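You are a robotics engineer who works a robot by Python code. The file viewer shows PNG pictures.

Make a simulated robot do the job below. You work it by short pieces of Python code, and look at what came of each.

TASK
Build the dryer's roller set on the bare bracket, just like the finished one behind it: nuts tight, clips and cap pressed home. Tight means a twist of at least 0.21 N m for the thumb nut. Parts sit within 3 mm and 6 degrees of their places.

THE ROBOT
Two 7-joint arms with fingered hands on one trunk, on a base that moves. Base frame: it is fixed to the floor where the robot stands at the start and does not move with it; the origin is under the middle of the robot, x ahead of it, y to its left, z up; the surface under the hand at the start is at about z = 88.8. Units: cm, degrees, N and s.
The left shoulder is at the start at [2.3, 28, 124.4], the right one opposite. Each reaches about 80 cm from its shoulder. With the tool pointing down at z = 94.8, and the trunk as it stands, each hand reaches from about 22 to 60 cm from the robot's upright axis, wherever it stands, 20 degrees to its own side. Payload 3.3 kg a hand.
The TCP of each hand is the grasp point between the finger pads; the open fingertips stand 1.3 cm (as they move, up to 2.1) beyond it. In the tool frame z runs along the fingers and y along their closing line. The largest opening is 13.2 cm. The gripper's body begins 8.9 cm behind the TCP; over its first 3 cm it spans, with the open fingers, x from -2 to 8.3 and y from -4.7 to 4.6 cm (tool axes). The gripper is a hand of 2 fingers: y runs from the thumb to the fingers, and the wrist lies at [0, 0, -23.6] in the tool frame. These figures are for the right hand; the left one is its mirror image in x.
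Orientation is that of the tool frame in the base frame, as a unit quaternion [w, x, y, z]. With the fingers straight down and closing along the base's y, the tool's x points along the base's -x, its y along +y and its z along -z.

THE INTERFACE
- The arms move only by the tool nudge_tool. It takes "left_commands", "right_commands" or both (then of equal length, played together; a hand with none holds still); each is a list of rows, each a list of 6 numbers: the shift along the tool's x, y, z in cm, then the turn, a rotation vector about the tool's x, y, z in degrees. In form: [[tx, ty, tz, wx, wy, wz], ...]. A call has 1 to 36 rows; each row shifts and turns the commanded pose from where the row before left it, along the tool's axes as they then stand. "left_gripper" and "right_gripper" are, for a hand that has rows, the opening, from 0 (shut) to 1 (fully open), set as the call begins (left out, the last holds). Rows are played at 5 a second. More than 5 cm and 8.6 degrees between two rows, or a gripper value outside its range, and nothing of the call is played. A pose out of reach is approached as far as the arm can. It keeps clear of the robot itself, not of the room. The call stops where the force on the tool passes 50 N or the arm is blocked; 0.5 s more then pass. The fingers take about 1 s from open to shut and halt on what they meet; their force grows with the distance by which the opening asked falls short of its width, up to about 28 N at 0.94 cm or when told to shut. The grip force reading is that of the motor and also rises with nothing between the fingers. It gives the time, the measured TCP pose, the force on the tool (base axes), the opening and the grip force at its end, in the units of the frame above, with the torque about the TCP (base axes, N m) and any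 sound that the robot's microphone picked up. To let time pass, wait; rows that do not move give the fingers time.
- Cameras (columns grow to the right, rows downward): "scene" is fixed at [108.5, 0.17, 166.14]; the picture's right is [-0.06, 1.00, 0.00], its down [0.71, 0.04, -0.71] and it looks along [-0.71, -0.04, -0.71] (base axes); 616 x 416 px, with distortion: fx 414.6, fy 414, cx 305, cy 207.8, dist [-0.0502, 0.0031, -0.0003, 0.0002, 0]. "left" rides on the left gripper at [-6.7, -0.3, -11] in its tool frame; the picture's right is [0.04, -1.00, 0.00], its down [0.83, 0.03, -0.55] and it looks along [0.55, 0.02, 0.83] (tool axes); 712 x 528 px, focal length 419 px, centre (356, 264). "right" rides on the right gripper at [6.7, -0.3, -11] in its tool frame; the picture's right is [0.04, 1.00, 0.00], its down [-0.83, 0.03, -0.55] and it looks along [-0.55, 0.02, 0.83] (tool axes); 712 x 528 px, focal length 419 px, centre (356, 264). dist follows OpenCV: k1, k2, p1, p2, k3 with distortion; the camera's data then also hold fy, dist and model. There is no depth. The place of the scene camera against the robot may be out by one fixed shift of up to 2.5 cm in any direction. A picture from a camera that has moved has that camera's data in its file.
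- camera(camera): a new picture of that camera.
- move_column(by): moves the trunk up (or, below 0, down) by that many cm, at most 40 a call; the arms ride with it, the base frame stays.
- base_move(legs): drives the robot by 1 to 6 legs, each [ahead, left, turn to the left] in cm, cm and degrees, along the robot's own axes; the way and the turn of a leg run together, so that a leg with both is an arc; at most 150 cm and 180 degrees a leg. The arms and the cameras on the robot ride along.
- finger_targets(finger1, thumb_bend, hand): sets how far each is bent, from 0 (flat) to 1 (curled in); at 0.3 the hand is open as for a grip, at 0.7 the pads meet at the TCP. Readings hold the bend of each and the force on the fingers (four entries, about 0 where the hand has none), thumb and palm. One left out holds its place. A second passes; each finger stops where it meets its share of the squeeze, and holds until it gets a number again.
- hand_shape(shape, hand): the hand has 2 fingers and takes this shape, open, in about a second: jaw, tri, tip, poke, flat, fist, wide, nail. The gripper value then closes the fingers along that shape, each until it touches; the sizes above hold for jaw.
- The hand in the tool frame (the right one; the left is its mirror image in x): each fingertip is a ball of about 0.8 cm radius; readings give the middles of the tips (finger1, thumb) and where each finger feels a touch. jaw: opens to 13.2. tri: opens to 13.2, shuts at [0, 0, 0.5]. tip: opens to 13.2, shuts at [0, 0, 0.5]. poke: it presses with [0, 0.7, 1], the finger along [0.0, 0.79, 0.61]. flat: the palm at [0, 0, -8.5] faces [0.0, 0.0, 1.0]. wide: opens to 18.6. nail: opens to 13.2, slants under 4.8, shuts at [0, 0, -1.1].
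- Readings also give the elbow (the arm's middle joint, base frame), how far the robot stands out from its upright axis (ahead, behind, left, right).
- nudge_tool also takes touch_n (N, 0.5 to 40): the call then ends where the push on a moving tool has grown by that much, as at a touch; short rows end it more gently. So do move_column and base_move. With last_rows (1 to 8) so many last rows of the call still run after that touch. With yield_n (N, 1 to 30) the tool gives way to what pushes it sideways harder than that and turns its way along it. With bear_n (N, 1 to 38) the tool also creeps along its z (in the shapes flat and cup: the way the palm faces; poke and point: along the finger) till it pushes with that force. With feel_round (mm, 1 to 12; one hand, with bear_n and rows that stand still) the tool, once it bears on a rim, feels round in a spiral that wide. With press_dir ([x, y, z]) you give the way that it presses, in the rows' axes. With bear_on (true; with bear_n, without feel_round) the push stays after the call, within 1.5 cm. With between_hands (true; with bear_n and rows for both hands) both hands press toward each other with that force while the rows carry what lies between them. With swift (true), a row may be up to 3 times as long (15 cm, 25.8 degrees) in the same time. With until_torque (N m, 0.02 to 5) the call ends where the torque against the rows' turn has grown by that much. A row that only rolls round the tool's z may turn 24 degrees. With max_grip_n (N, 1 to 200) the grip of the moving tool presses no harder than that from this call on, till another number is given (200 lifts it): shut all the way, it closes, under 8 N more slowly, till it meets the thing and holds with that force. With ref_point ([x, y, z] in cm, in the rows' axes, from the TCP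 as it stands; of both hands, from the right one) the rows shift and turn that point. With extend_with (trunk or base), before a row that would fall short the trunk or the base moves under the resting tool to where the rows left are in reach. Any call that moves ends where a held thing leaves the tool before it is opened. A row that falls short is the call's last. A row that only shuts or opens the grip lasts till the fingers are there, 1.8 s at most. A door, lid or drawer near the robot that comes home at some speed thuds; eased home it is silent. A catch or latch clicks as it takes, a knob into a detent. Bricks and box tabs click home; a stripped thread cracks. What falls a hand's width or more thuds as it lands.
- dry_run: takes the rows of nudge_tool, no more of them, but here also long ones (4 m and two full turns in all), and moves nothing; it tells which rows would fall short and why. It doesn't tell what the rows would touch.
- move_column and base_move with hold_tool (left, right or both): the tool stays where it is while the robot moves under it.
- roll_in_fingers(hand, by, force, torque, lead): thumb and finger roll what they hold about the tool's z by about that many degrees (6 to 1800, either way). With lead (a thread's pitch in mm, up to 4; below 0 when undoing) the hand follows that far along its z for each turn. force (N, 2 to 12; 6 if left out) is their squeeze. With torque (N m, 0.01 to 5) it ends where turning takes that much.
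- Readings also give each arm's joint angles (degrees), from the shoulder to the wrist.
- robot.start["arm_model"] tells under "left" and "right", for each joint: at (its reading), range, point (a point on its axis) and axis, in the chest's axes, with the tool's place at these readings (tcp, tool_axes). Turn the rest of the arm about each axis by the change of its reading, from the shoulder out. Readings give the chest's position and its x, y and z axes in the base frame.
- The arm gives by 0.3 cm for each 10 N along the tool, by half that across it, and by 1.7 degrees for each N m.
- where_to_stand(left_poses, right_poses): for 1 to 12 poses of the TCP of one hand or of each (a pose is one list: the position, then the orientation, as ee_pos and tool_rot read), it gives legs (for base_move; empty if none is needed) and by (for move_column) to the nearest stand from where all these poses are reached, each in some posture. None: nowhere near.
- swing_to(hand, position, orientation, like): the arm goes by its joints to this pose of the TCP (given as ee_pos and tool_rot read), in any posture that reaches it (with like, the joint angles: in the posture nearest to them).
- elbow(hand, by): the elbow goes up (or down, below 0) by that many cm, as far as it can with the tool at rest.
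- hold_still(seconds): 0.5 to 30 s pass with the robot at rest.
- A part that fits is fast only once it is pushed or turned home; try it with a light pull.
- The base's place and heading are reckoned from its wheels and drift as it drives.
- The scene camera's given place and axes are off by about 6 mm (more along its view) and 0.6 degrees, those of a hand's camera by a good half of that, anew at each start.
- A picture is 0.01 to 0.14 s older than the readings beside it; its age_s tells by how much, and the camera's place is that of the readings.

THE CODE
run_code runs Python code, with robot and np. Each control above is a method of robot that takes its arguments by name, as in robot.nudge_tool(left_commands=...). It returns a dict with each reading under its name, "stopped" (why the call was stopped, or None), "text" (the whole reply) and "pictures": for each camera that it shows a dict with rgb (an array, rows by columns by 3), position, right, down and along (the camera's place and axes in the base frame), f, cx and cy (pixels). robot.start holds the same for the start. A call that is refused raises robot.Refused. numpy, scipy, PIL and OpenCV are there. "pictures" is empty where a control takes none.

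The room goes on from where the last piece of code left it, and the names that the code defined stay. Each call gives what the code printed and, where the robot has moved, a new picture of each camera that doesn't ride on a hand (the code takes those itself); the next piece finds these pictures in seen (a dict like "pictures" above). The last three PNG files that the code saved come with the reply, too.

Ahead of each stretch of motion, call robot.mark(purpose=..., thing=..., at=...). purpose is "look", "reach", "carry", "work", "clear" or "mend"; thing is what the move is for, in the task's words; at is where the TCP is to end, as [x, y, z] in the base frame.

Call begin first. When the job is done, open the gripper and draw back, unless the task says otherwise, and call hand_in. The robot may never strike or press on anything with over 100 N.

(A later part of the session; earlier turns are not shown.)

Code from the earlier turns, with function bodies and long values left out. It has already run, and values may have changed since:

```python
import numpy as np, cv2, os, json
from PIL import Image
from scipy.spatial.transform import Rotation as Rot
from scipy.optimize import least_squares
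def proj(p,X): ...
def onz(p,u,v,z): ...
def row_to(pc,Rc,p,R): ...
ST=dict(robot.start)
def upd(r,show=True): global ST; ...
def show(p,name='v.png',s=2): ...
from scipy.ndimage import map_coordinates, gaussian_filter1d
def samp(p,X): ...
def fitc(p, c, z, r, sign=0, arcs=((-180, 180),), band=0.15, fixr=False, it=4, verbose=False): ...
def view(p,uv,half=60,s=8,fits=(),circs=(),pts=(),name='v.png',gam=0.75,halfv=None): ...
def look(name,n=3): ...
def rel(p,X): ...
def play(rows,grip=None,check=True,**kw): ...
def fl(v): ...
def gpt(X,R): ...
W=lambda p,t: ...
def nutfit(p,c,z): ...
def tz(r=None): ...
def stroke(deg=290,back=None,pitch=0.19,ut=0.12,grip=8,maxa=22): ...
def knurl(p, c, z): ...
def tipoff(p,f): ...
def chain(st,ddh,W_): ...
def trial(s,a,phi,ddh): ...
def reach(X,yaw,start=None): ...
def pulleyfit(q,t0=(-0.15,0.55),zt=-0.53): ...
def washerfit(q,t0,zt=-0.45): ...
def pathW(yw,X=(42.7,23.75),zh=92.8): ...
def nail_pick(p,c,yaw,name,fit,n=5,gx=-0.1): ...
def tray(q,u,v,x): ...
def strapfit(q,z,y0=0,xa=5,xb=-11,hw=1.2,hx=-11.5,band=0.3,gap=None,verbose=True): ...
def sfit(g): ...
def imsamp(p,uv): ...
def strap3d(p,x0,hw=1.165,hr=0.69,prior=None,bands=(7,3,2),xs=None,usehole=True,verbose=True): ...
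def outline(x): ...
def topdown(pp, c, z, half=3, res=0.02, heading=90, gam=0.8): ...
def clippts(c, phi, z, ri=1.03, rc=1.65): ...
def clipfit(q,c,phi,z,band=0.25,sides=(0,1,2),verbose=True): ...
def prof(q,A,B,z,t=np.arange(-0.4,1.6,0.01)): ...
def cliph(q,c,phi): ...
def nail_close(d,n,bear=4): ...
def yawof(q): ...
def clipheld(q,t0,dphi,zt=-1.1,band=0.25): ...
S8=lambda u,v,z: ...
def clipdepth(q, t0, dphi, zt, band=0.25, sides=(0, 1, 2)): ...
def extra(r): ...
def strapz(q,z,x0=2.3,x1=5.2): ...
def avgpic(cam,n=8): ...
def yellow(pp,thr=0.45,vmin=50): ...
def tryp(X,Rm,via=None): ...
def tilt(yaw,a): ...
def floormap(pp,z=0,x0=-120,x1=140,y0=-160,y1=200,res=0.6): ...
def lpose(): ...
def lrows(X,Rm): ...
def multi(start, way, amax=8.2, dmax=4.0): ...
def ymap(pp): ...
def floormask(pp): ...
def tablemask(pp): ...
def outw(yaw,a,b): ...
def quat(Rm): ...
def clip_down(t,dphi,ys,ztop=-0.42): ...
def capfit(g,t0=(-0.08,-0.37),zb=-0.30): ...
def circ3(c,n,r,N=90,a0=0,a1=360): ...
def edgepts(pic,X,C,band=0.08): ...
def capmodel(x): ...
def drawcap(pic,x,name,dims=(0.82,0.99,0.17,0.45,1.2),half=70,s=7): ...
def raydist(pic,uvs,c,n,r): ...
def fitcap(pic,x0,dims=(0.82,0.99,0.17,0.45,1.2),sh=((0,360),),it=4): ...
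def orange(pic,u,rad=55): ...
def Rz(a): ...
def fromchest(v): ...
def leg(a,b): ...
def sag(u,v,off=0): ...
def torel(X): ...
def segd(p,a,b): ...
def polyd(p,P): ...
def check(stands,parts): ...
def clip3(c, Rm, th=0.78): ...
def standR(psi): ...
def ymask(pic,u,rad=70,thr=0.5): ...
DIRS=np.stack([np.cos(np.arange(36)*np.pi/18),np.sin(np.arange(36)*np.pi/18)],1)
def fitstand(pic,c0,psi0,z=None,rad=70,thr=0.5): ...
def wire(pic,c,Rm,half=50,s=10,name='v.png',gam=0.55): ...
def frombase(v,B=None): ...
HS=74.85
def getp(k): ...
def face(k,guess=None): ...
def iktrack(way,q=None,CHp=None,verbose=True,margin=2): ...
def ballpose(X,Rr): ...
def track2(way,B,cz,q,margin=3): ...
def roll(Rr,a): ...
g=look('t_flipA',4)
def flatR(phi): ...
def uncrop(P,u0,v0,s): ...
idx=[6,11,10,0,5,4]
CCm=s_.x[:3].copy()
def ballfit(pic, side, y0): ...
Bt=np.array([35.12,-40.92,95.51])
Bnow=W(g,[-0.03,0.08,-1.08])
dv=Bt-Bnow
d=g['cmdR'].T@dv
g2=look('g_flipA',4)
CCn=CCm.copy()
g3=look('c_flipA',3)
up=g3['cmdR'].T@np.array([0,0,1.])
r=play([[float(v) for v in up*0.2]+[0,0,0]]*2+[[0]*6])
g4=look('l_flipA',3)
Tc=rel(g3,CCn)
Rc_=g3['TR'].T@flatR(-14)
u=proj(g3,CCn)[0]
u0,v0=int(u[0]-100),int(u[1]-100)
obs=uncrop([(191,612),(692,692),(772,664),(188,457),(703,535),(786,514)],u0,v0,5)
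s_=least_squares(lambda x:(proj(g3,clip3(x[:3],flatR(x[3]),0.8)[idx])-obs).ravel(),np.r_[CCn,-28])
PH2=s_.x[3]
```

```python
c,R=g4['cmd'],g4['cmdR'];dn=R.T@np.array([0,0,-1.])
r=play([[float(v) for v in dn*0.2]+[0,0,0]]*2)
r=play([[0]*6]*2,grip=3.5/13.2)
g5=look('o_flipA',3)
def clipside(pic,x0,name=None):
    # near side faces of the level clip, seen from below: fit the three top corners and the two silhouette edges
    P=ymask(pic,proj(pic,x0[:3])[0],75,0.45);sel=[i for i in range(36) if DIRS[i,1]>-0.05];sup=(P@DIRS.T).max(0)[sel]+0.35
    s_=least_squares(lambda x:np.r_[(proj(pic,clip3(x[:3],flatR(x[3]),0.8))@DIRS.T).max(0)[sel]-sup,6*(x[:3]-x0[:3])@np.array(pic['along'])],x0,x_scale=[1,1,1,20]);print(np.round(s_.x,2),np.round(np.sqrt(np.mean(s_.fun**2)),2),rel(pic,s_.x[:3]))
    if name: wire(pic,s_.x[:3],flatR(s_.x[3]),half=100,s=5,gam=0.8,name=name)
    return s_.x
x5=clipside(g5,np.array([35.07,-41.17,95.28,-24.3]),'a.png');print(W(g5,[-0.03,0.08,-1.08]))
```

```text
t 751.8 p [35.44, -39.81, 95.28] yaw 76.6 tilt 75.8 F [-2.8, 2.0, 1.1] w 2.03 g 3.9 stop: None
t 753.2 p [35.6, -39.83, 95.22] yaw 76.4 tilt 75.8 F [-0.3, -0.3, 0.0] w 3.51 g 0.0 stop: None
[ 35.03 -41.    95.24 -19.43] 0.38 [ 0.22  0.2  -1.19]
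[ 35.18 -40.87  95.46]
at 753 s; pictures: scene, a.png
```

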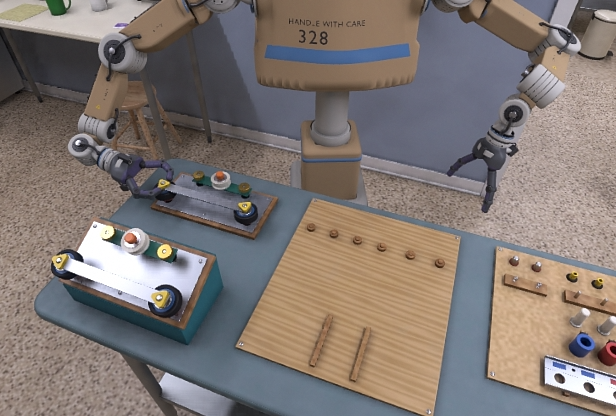

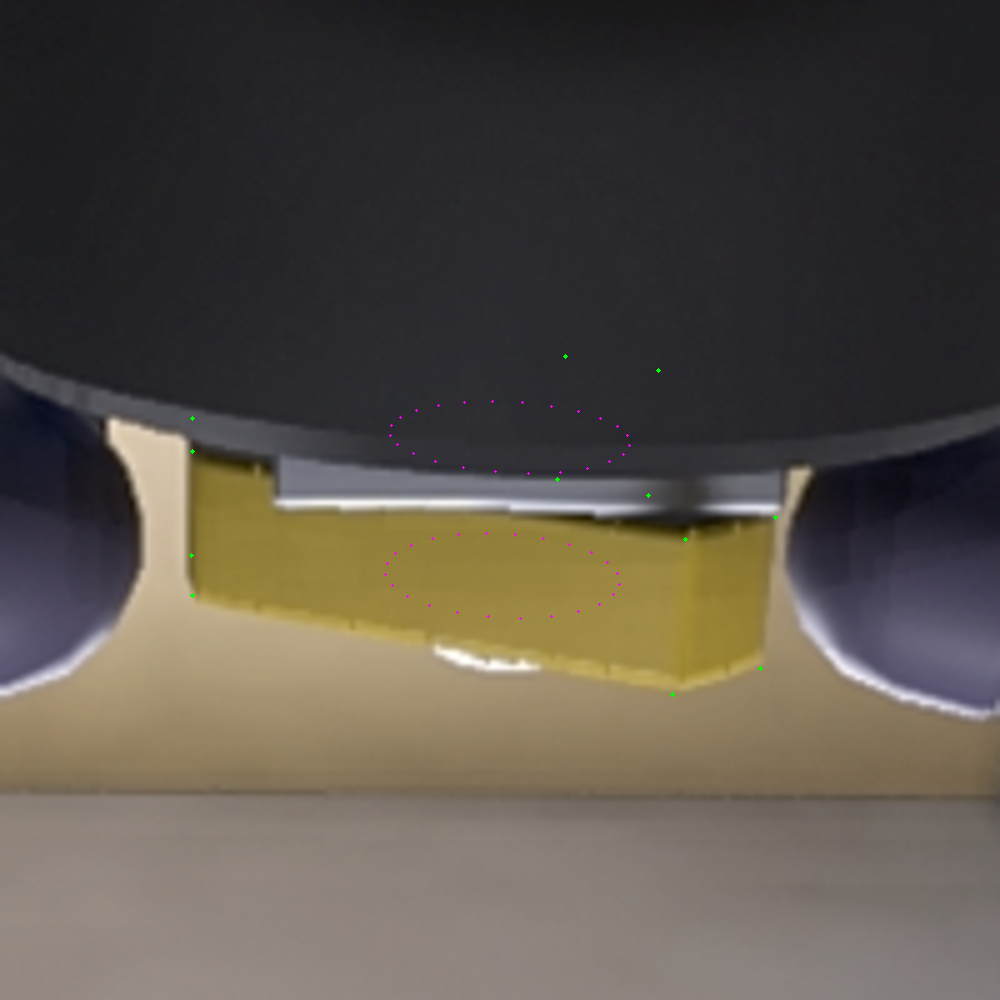

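```python
u=proj(g5,x5[:3])[0];u0,v0=int(u[0]-100),int(u[1]-100)
obs=uncrop([(196,600),(680,690),(761,663),(190,450),(691,534),(774,515)],u0,v0,5)
s_=least_squares(lambda x:(proj(g5,clip3(x[:3],flatR(x[3]),0.8)[idx])-obs).ravel(),x5);print(np.round(s_.x,2),np.round(np.sqrt(np.mean(s_.fun**2)),2),rel(g5,s_.x[:3]))
PH3=s_.x[3];c,R=g5['cmd'],g5['cmdR']
hole_t=np.array([0.2,0.17,-1.27]);H=c+R@hole_t          # hole centre in commanded terms
Rn=tilt(PH3+90,-76);cn=H-Rn@np.array([0.10,0.08,-1.10]);print(cn-c,Rn.T@[0,0,1])
r=play(multi((c,R),[(cn,Rn)]));
g6=look('g2_flipA',3);x6=clipside(g6,np.r_[W(g6,[0.1,0.08,-1.1]),PH3],'a.png');print(ST['right_finger forces'])
```

```text
[ 35.06 -40.92  95.26 -21.61] 0.44 [ 0.18  0.18 -1.11]
[ 0.01 -0.22 -0.06] [-0.97  0.   -0.24]
t 754.1 p [35.6, -40.16, 95.17] yaw 68.5 tilt 75.9 F [0.0, 0.0, 0.1] w 3.51 g 0.0 stop: None
[ 35.08 -40.98  95.3  -20.89] 0.36 [ 0.07  0.15 -0.91]
[0.0, 0.0, 0.0, 0.0, 0.1, 0.0]
at 754 s; pictures: scene, a.png
```

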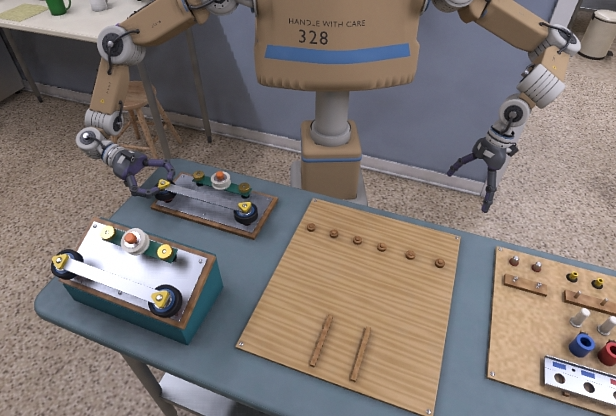

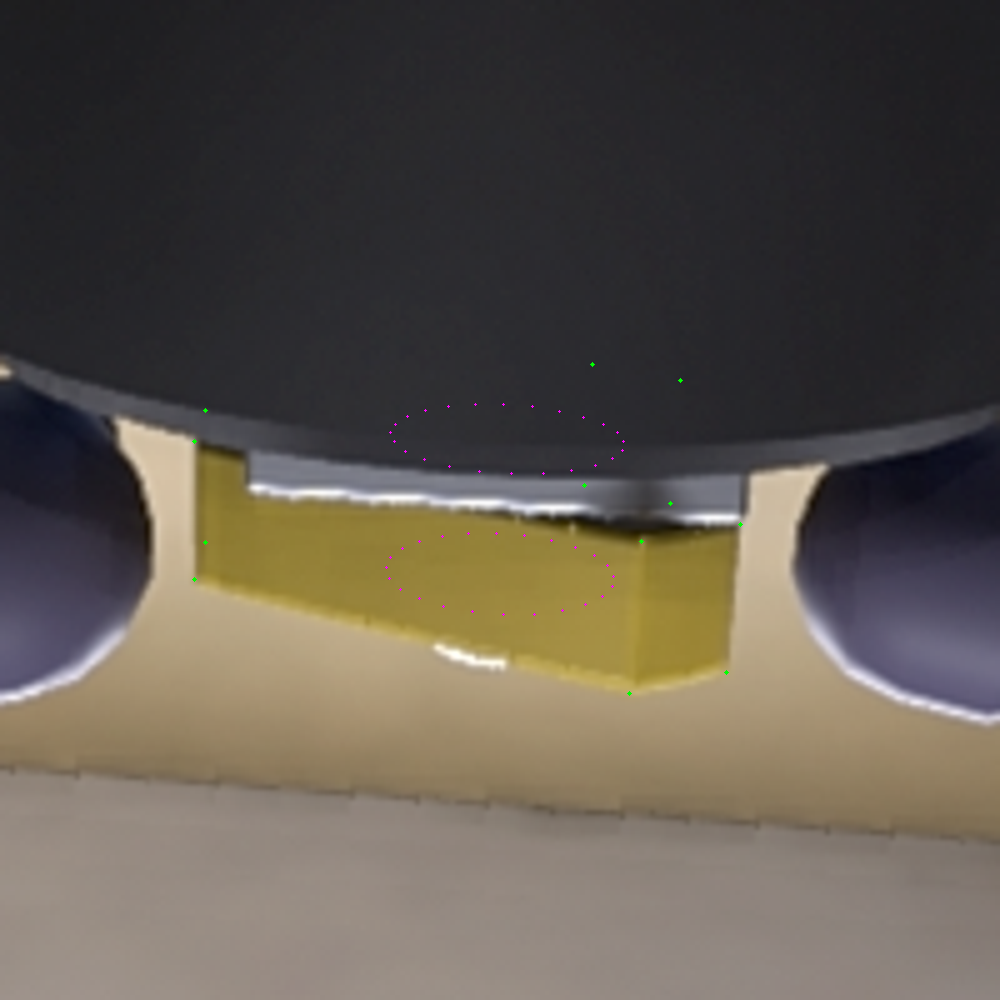

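```python
r=upd(robot.nudge_tool(right_commands=[[0,0.04,0,0,0,0]]+[[0]*6]*7,right_gripper=0,max_grip_n=4));extra(r);print(r['right_fingertips'],r['right_finger forces'],r.get('right_touch'),r.get('right_mean force'))
g7=look('c2_flipA',3);x7=clipside(g7,x6.copy(),'a.png')
```

```text
t 756.4 p [35.59, -40.06, 95.08] yaw 68.5 tilt 76.0 F [-0.4, 0.3, 0.5] w 2.29 g 4.7 stop: None
[]
[[0.03, 1.67, -1.15], [-0.04, -2.25, -1.22]] [3.7, 0.2, 0.1, 0.0, 3.7, 0.0] [[-0.05, 1.14, -1.08], [0.07, -1.6, -1.36]] [0.24, 0.09, 0.44]
[ 35.08 -40.92  95.26 -20.66] 0.78 [ 0.08  0.1  -0.97]
at 756 s; pictures: scene, a.png
```

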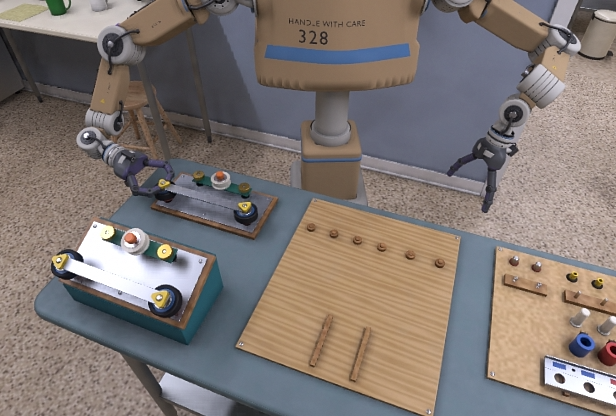

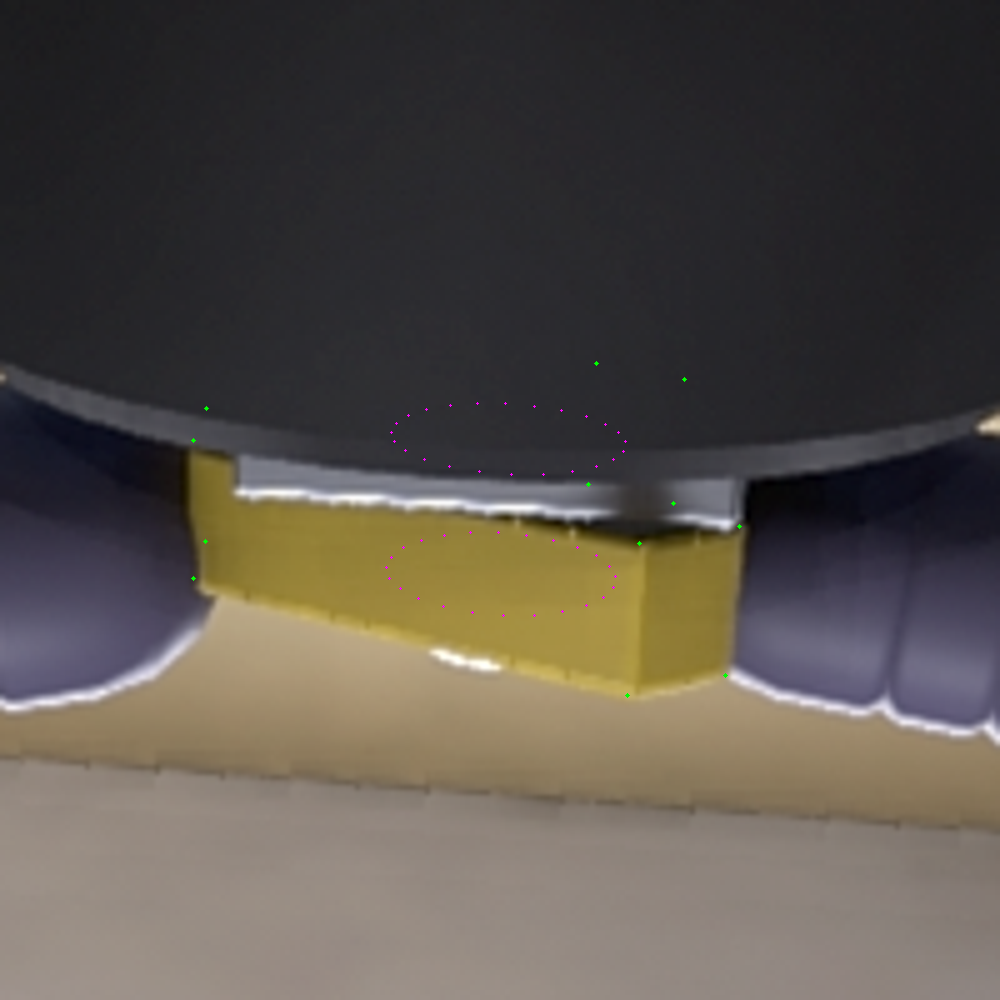

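```python
robot.mark(purpose='mend',thing='yellow clip',at=fl([34.4,-41.8,95.7]))
up=g7['cmdR'].T@np.array([0,0,1.])
r=play([[float(v) for v in up*s__]+[0,0,0] for s__ in (0.25,0.35,0.45,0.55)]);extra(r);print(r['right_fingertips'],r['right_finger forces'],r.get('right_touch'))
g8=look('l2_flipA',3);Tc=np.array([0.12,0.08,-1.1]);Rc_=g7['TR'].T@flatR(-21.5)
wire(g8,W(g8,Tc),g8['TR']@Rc_,half=100,s=5,gam=0.7,name='a.png')
```

```text
t 757.7 p [35.61, -40.14, 96.68] yaw 68.5 tilt 75.9 F [-1.0, -0.7, 0.9] w 2.29 g 3.8 stop: None
[]
[[0.03, 1.67, -1.15], [-0.04, -2.25, -1.22]] [3.8, 0.0, 0.0, 0.0, 3.7, 0.0] [[0.03, 1.05, -1.14], [0.03, -1.59, -1.29]]
at 758 s; pictures: scene, a.png
```

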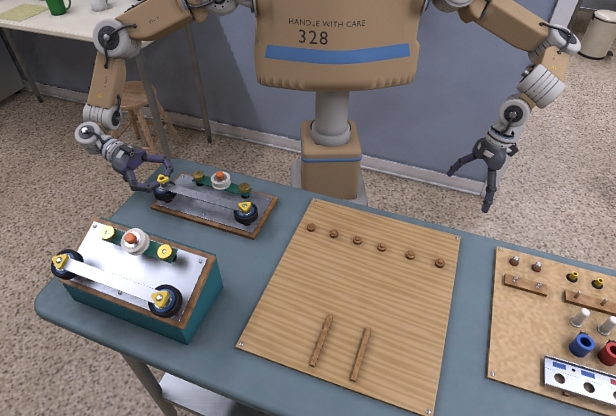

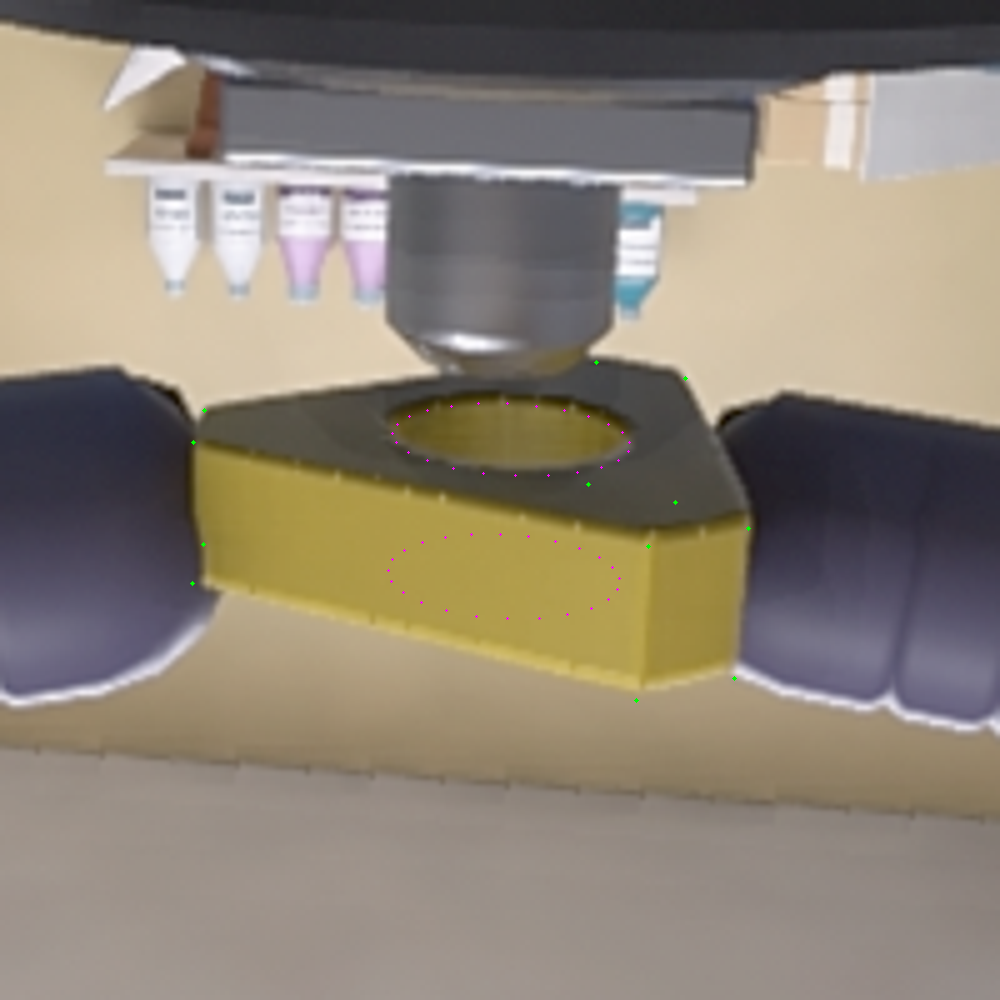

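```python
def ori(az,a,rho): return roll(tilt(az,-a),rho)
def holepose(X,Rr): return (np.array(X,float)-Rr@np.array([0.10,0.08,-1.12]),Rr)
c,R=g8['cmd'],g8['cmdR'];H0=c+R@np.array([0.10,0.08,-1.12]);print(H0);PX=H0[:2].copy();AZ=HS-30
way=[holepose(np.r_[PX,z],ori(az,a,rho)) for z,az,a,rho in ((99.2,67,78,14),(101.3,63,82,50),(102,58,87,90),(101.6,52,93,130),(100,47,99,166),(98.2,AZ,101.5,180))]
rows=multi((c,R),way);print(len(rows),robot.dry_run(right_commands=rows)['text'])
t_=robot.dry_run(right_commands=rows+[row_to(*way[-1],*holepose(np.r_[PX,95.3],way[-1][1]))]) ;print(t_['text'])
```

```text
[ 35.   -41.02  96.93]
25 every row is in reach
right fingertips at the last pose, as now bent (base frame): [[36.2, -42.2, 98.1], [33.4, -39.5, 98.1]]
every row is in reach
right fingertips at the last pose, as now bent (base frame): [[36.2, -42.2, 95.2], [33.4, -39.5, 95.2]]
at 758 s; pictures: scene
```

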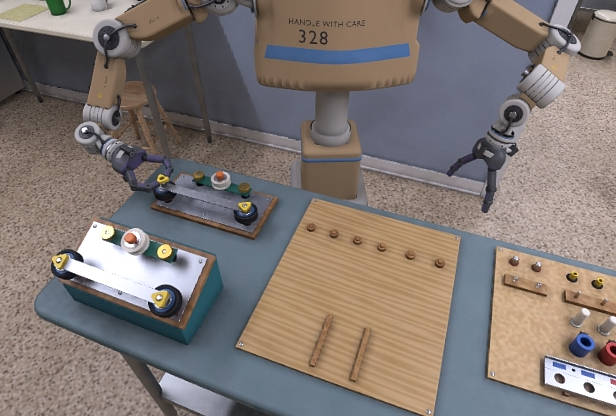

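```python
r=play(rows);extra(r);print(r['right_fingertips'],r['right_finger forces'],r.get('right_touch'),r['right_joint angles'],r['right_elbow'],r['chest position'])
g9=look('h_flipA',4);show(g9,'b.png',1.5)
wire(g9,W(g9,Tc),g9['TR']@Rc_,half=110,s=5,gam=0.8,name='a.png');print(W(g9,Tc),g9['position'])
```

```text
t 763.3 p [35.63, -40.28, 98.31] yaw -135.2 tilt 101.4 F [0.8, 0.7, -0.5] w 2.21 g 4.6 stop: None
[]
[[-0.04, 1.81, -1.0], [-0.04, -2.25, -1.22]] [3.4, 0.0, 0.0, 0.1, 3.2, 0.0] [[-0.03, 1.17, -1.14], [0.03, -1.57, -1.32]] [-29.0, 46.9, -3.1, 67.7, 6.4, 76.8, 134.5] [1.81, -49.53, 113.06] [1.39, -0.11, 132.14]
[ 34.98 -41.03  98.15] [ 27.16 -47.98 102.36]
at 763 s; pictures: scene, b.png, a.png
```

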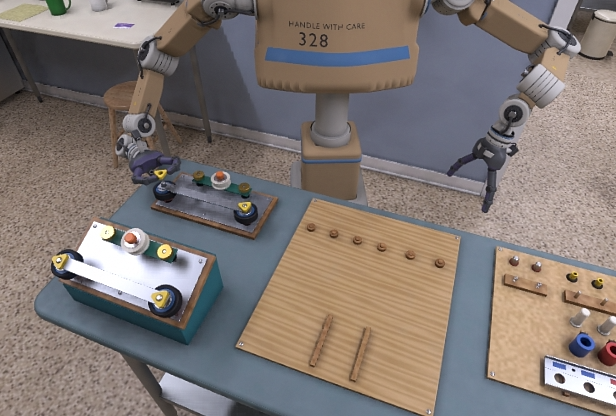

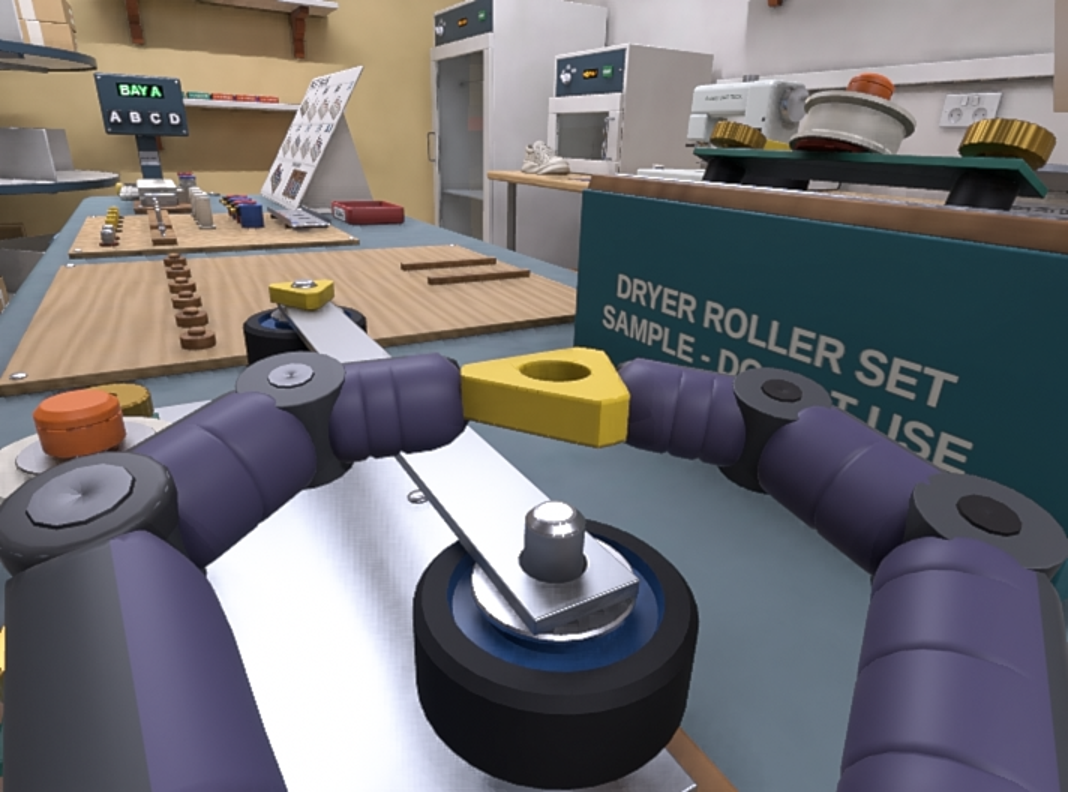

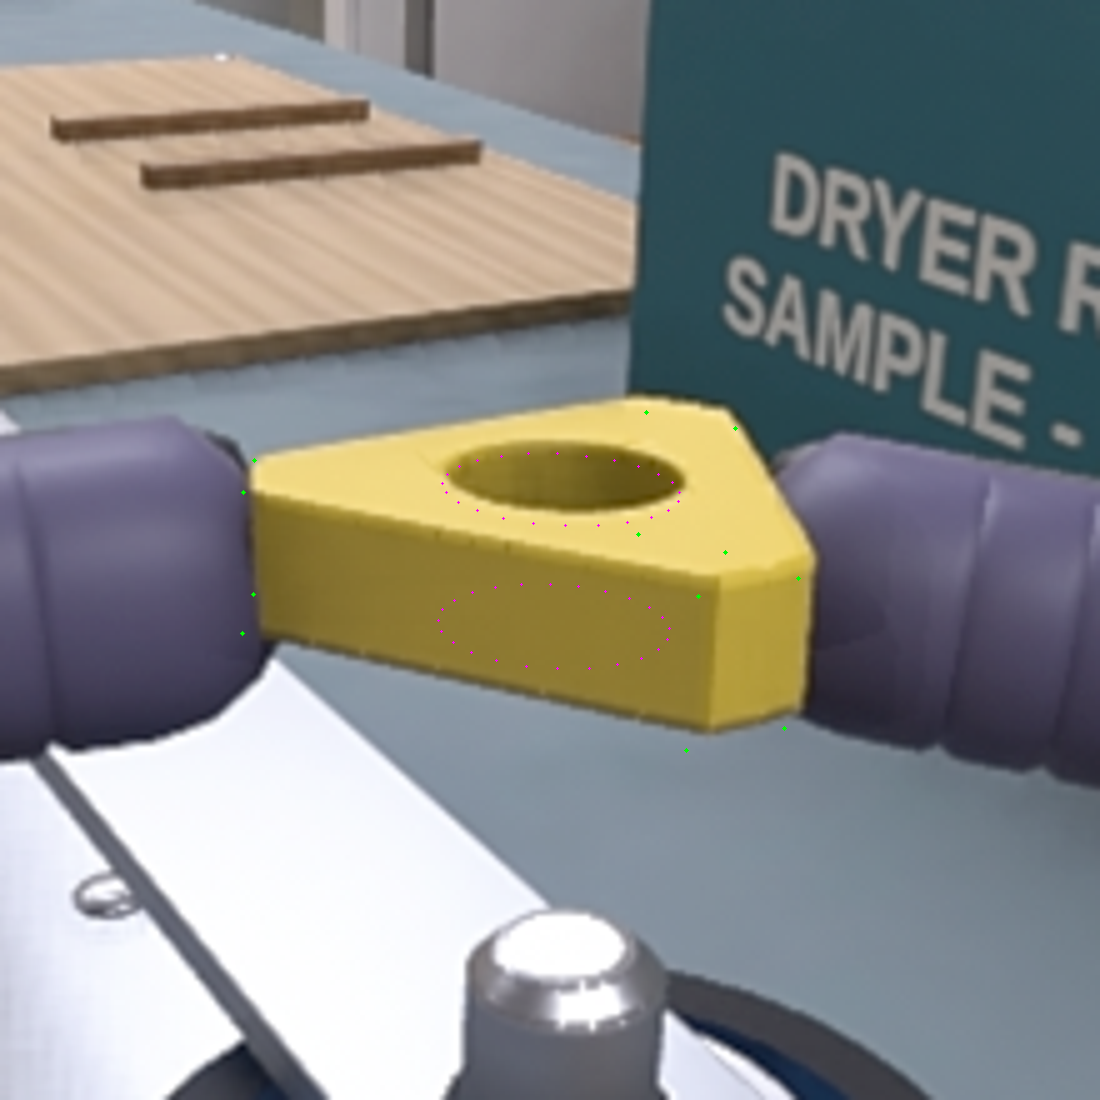

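```python
u=proj(g9,W(g9,Tc))[0];u0,v0=int(u[0]-110),int(u[1]-110)
obs=uncrop([(254,491),(252,459),(640,396),(728,411),(814,560),(718,578),(804,712),(710,731),(258,637)],u0,v0,5);ii=[0,1,2,3,4,5,10,11,6]
R0=g9['TR']@Rc_
for fixd in (False,True):
    def res(x):
        e=(proj(g9,clip3(x[:3],Rot.from_rotvec(x[3:]).as_matrix()@R0,0.8)[ii])-obs).ravel()
        return np.r_[e,(30 if fixd else 0)*(rel(g9,x[:3])[2]+1.12)]
    s_=least_squares(res,np.r_[W(g9,Tc),0,0,0]);Rk=Rot.from_rotvec(s_.x[3:]).as_matrix()@R0;nk=-Rk[:,2] if Rk[2,2]<0 else Rk[:,2]
    print('clip',np.round(s_.x[:3],2),'rel',np.round(rel(g9,s_.x[:3]),2),'normal fwd/right deg',np.round(np.degrees([nk@Rz(AZ)[:,0],-nk@Rz(AZ)[:,1]]),1),'corner %.1f'%np.degrees(np.arctan2(Rk[1,1],Rk[0,1])),'rms %.2f'%np.sqrt(np.mean(s_.fun**2)))
CK=s_.x[:3].copy()
for dz in (-0.3,-0.15,0,0.15,0.3):
    X=onz(g9,*uncrop([(562,945)],u0,v0,5)[0],95.85+dz)
    fb=fitc(g9,X,93.75+dz,2.25,band=0.3,arcs=((-100,100),),sign=-1);fr=fitc(g9,X,93.55+dz,2.93,band=0.3,arcs=((60,120),(-120,-60)),sign=1)
    print(dz,'tip',np.round(X,2),'blue',np.round(fb['c'][:2],2),'r %.3f'%fb['r'],'roller',np.round(fr['c'][:2],2),'r %.3f'%fr['r'],'post r %.3f'%(20/419*((X-[0,0,0.5]-np.array(g9['position']))@np.array(g9['along']))))
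```

```text
clip [ 35.07 -40.99  98.17] rel [ 0.13  0.12 -1.01] normal fwd/right deg [ 2.2 -0.9] corner 137.4 rms 0.43
clip [ 35.   -41.06  98.21] rel [ 0.18  0.12 -1.1 ] normal fwd/right deg [ 2.5 -1. ] corner 137.1 rms 0.55
-0.3 tip [ 35.27 -40.96  95.55] blue [ 35.44 -40.96] r 2.163 roller [ 35.56 -40.88] r 3.038 post r 0.605
-0.15 tip [ 35.09 -41.12  95.7 ] blue [ 35.3  -41.08] r 2.125 roller [ 35.42 -41.  ] r 2.988 post r 0.592
0 tip [ 34.91 -41.27  95.85] blue [ 34.9  -41.03] r 2.373 roller [ 35.28 -41.12] r 2.939 post r 0.579
0.15 tip [ 34.73 -41.43  96.  ] blue [ 34.77 -41.15] r 2.334 roller [ 35.14 -41.23] r 2.888 post r 0.566
0.3 tip [ 34.55 -41.58  96.15] blue [ 35.01 -41.33] r 2.653 roller [ 35.   -41.35] r 2.839 post r 0.553
at 763 s; pictures: none, as the robot has not moved
```

```python
def postwidth(pic,X,zs,r0=0.6):
    out=[]
    for z in zs:
        C=np.r_[X[:2],z];v=C-np.array(pic['position']);e=np.cross(v,[0,0,1]);e/=np.linalg.norm(e);ed=[]
        for sg in (-1,1):
            tt_=np.arange(r0-0.18,r0+0.18,0.004);P=(C+sg*tt_[:,None]*e)[None]
            I=np.mean([samp(pic,P+[0,0,dz_]) for dz_ in (-0.05,0,0.05)],0)[0];Gm=np.linalg.norm(gaussian_filter1d(I,4,axis=0,order=1),axis=1);k=Gm.argmax();ed.append(tt_[k])
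        out.append((round(np.mean(ed),3),round((ed[1]-ed[0])/2,3)))
    return out
Hp=W(g7,[0.10,0.08,-1.12]);print('post at pick',Hp,postwidth(g8,Hp,(95.25,95.4,95.55)))
for dz in (-0.3,-0.15,0):
    X=onz(g9,*uncrop([(562,945)],u0,v0,5)[0],95.85+dz);print(dz,np.round(X,2),postwidth(g9,X,np.array([95.1,95.25,95.4])+dz))
```

```text
post at pick [ 35.04 -41.07  95.27] [(np.float64(0.592), np.float64(-0.016)), (np.float64(0.594), np.float64(-0.018)), (np.float64(0.596), np.float64(-0.02))]
-0.3 [ 35.27 -40.96  95.55] [(np.float64(0.604), np.float64(0.028)), (np.float64(0.608), np.float64(0.032)), (np.float64(0.604), np.float64(0.032))]
-0.15 [ 35.09 -41.12  95.7 ] [(np.float64(0.592), np.float64(0.028)), (np.float64(0.596), np.float64(0.032)), (np.float64(0.59), np.float64(0.03))]
0 [ 34.91 -41.27  95.85] [(np.float64(0.578), np.float64(0.026)), (np.float64(0.582), np.float64(0.03)), (np.float64(0.578), np.float64(0.03))]
at 763 s; pictures: none, as the robot has not moved
```

```python
c,R=g9['cmd'],g9['cmdR'];tk=rel(g9,CK);Hc=c+R@tk;sh=np.array([35.11,-41.14])-CK[:2];zo=Hc[2]-CK[2]
Rn=ori(AZ-2.2,102.5,180);Pn=lambda z:np.r_[Hc[:2]+sh,z+zo]-Rn@tk
rows=[row_to(c,R,Pn(97.4),Rn),row_to(Pn(97.4),Rn,Pn(96.7),Rn)]
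dn=Rn.T@np.array([0,0,-1.]);rows+=[[float(v) for v in dn*s__]+[0,0,0] for s__ in (0.35,0.2,0.17,0.17,0.17,0.15,0.15)]
r=play(rows,touch_n=2.5);extra(r);print(r['right_fingertips'],r['right_finger forces'],r.get('right_touch'))
g10=look('s_flipA',3);view(g10,[356,275],half=110,s=5,name='a.png',halfv=90,gam=0.8);print(W(g10,tk))
```

```text
t 766.1 p [35.89, -40.33, 95.68] yaw -137.0 tilt 102.5 F [1.0, -1.8, 4.3] w 1.64 g 4.0 stop: stopped in row 9 (right hand): the force on the tool changed by as much as was asked; the commanded pose now lies on the row's line, as far along as the tool got
["stopped in row 9 (right hand): the force on the tool changed by as much as was asked; the commanded pose now lies on the row's line, as far along as the tool got"]
[[0.0, 1.26, -1.2], [0.0, -1.75, -1.14]] [1.4, 0.1, 0.1, 0.1, 0.0, 0.0] [[0.0, 0.68, -1.21], None]
[ 35.04 -41.22  95.62]
at 766 s; pictures: scene, a.png
```

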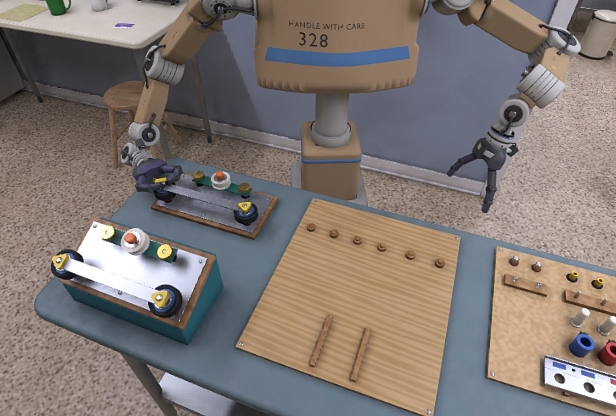

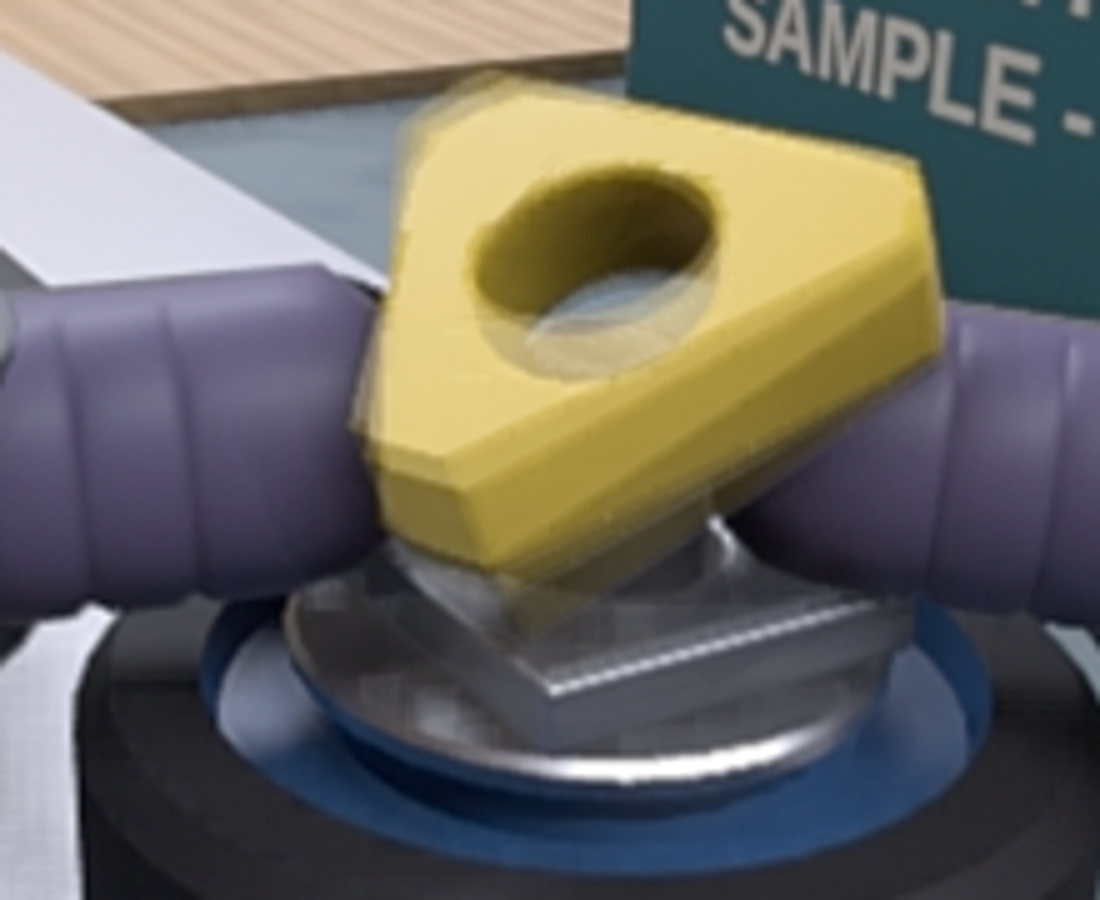

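```python
g11=look('s2_flipA',2);view(g11,[356,265],half=130,s=4,name='a.png',halfv=110,gam=0.8);show(g11,'b.png',1.5)
r=robot.dry_run(right_commands=[[0]*6]);print(r['text'])
s=avgpic('scene',6);Image.fromarray(s['rgb']).crop((120,150,200,215)).resize((1120,910),Image.BICUBIC).save('s.png')
```

```text
every row is in reach
right fingertips at the last pose, as now bent (base frame): [[35.9, -42.1, 95.4], [33.8, -39.9, 95.4]]
at 766 s; pictures: scene, a.png, b.png, s.png
```

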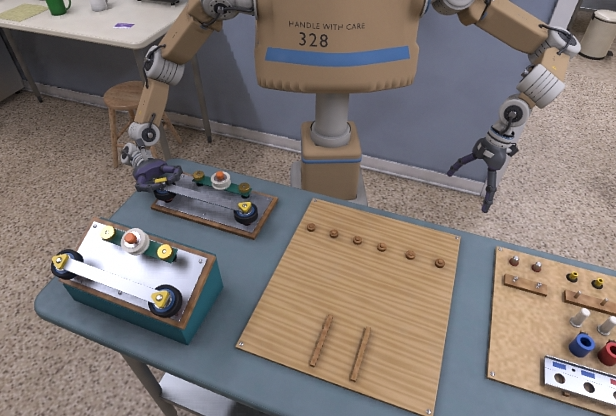

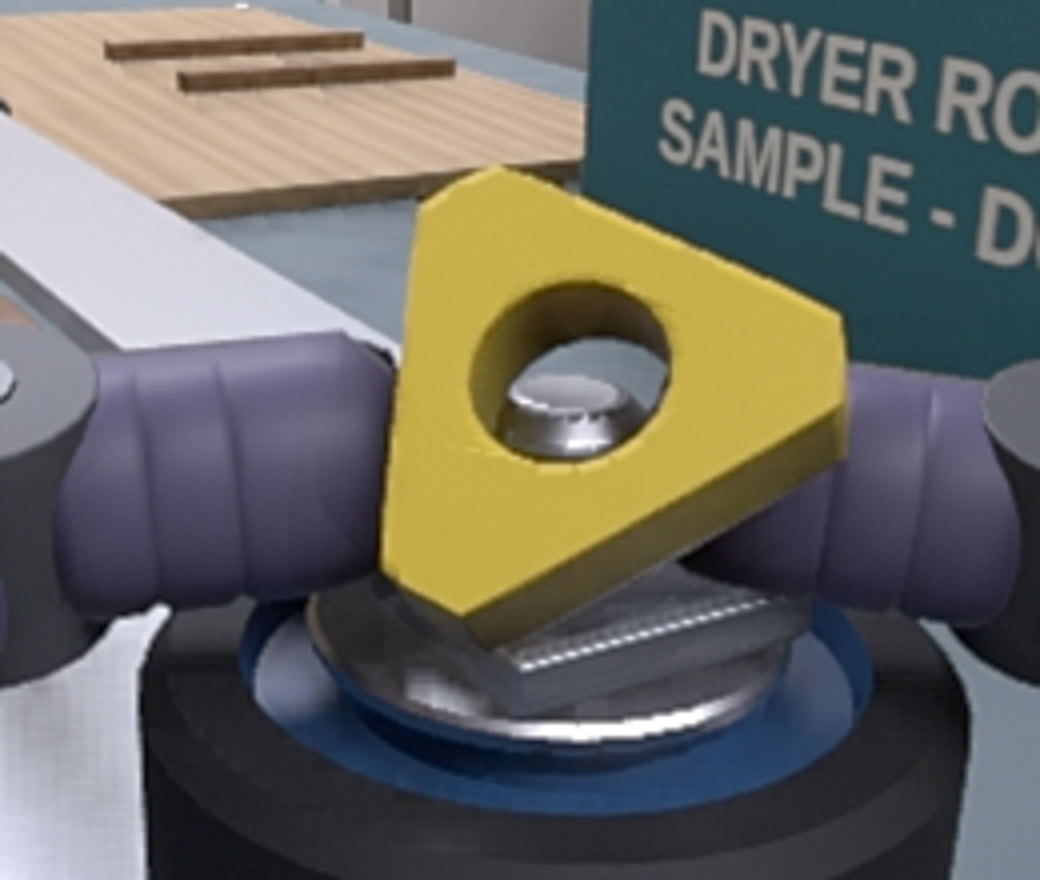

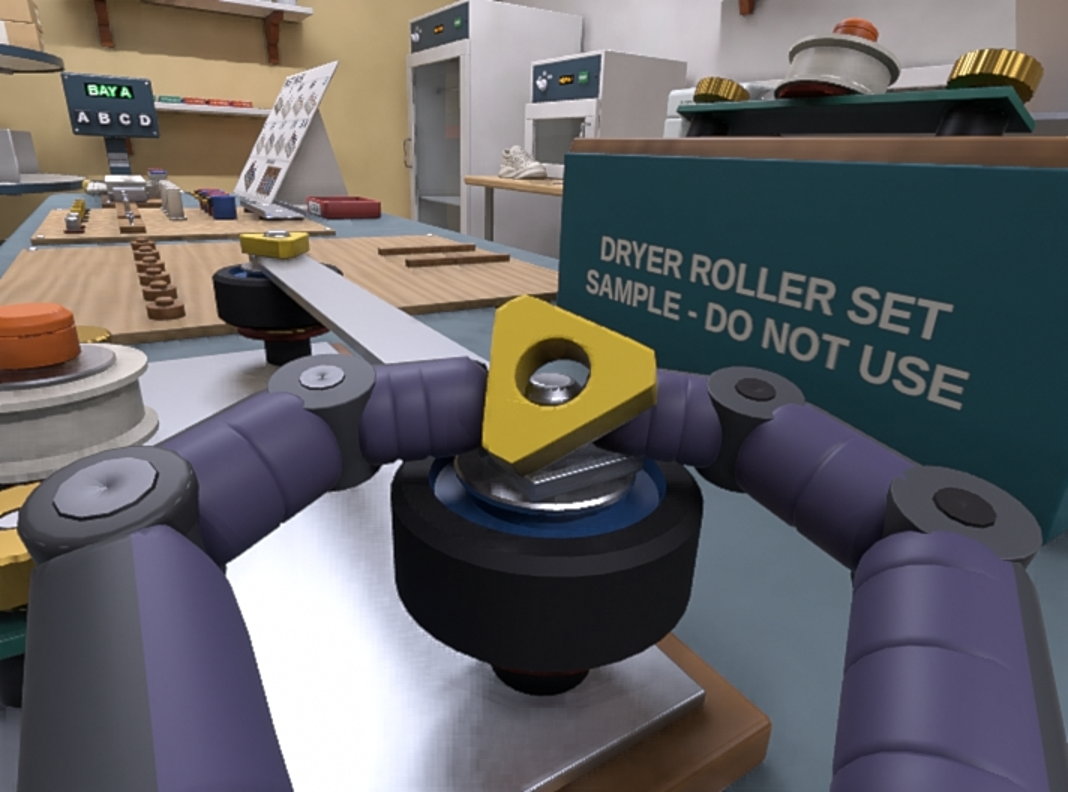

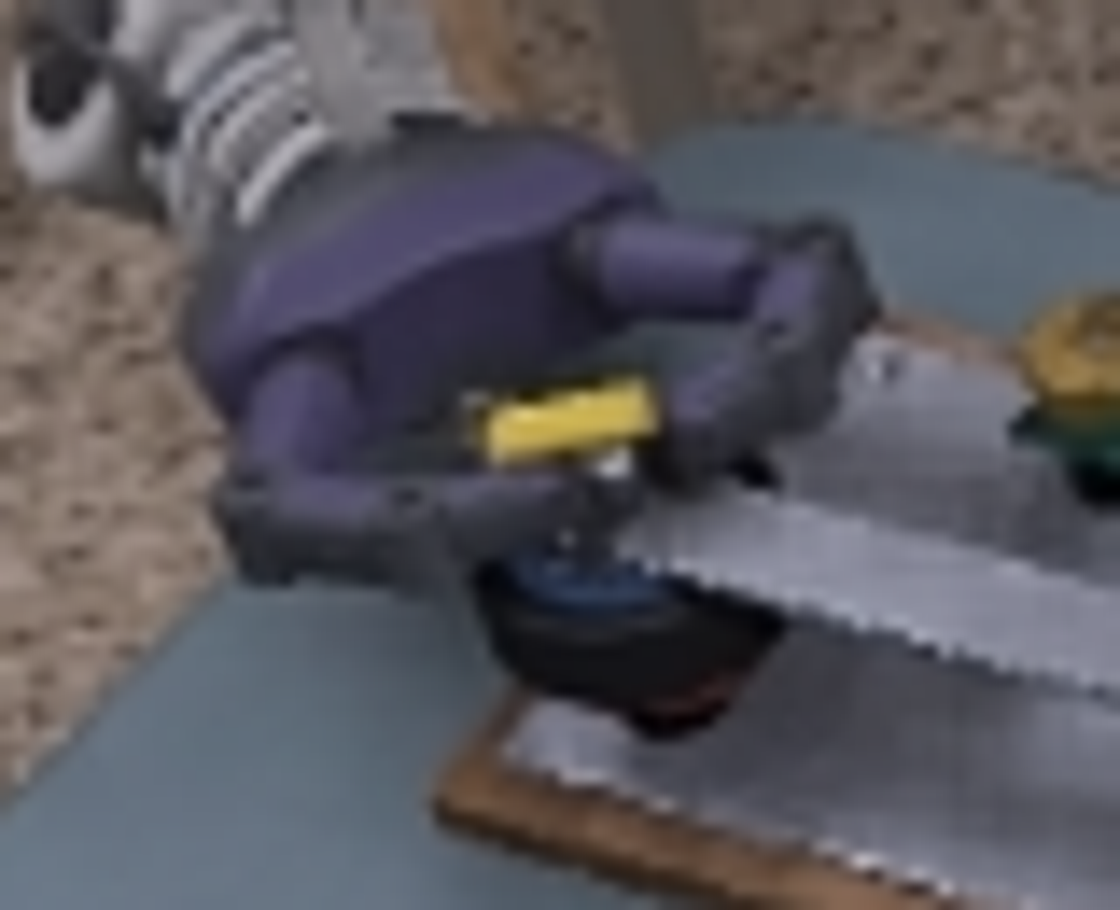

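```python
g12=look('s3_flipA',1);view(g12,[356,265],half=130,s=4,name='a.png',halfv=110,gam=0.8);show(g12,'b.png',1.5)
```

```text
at 766 s; pictures: scene, a.png, b.png
```

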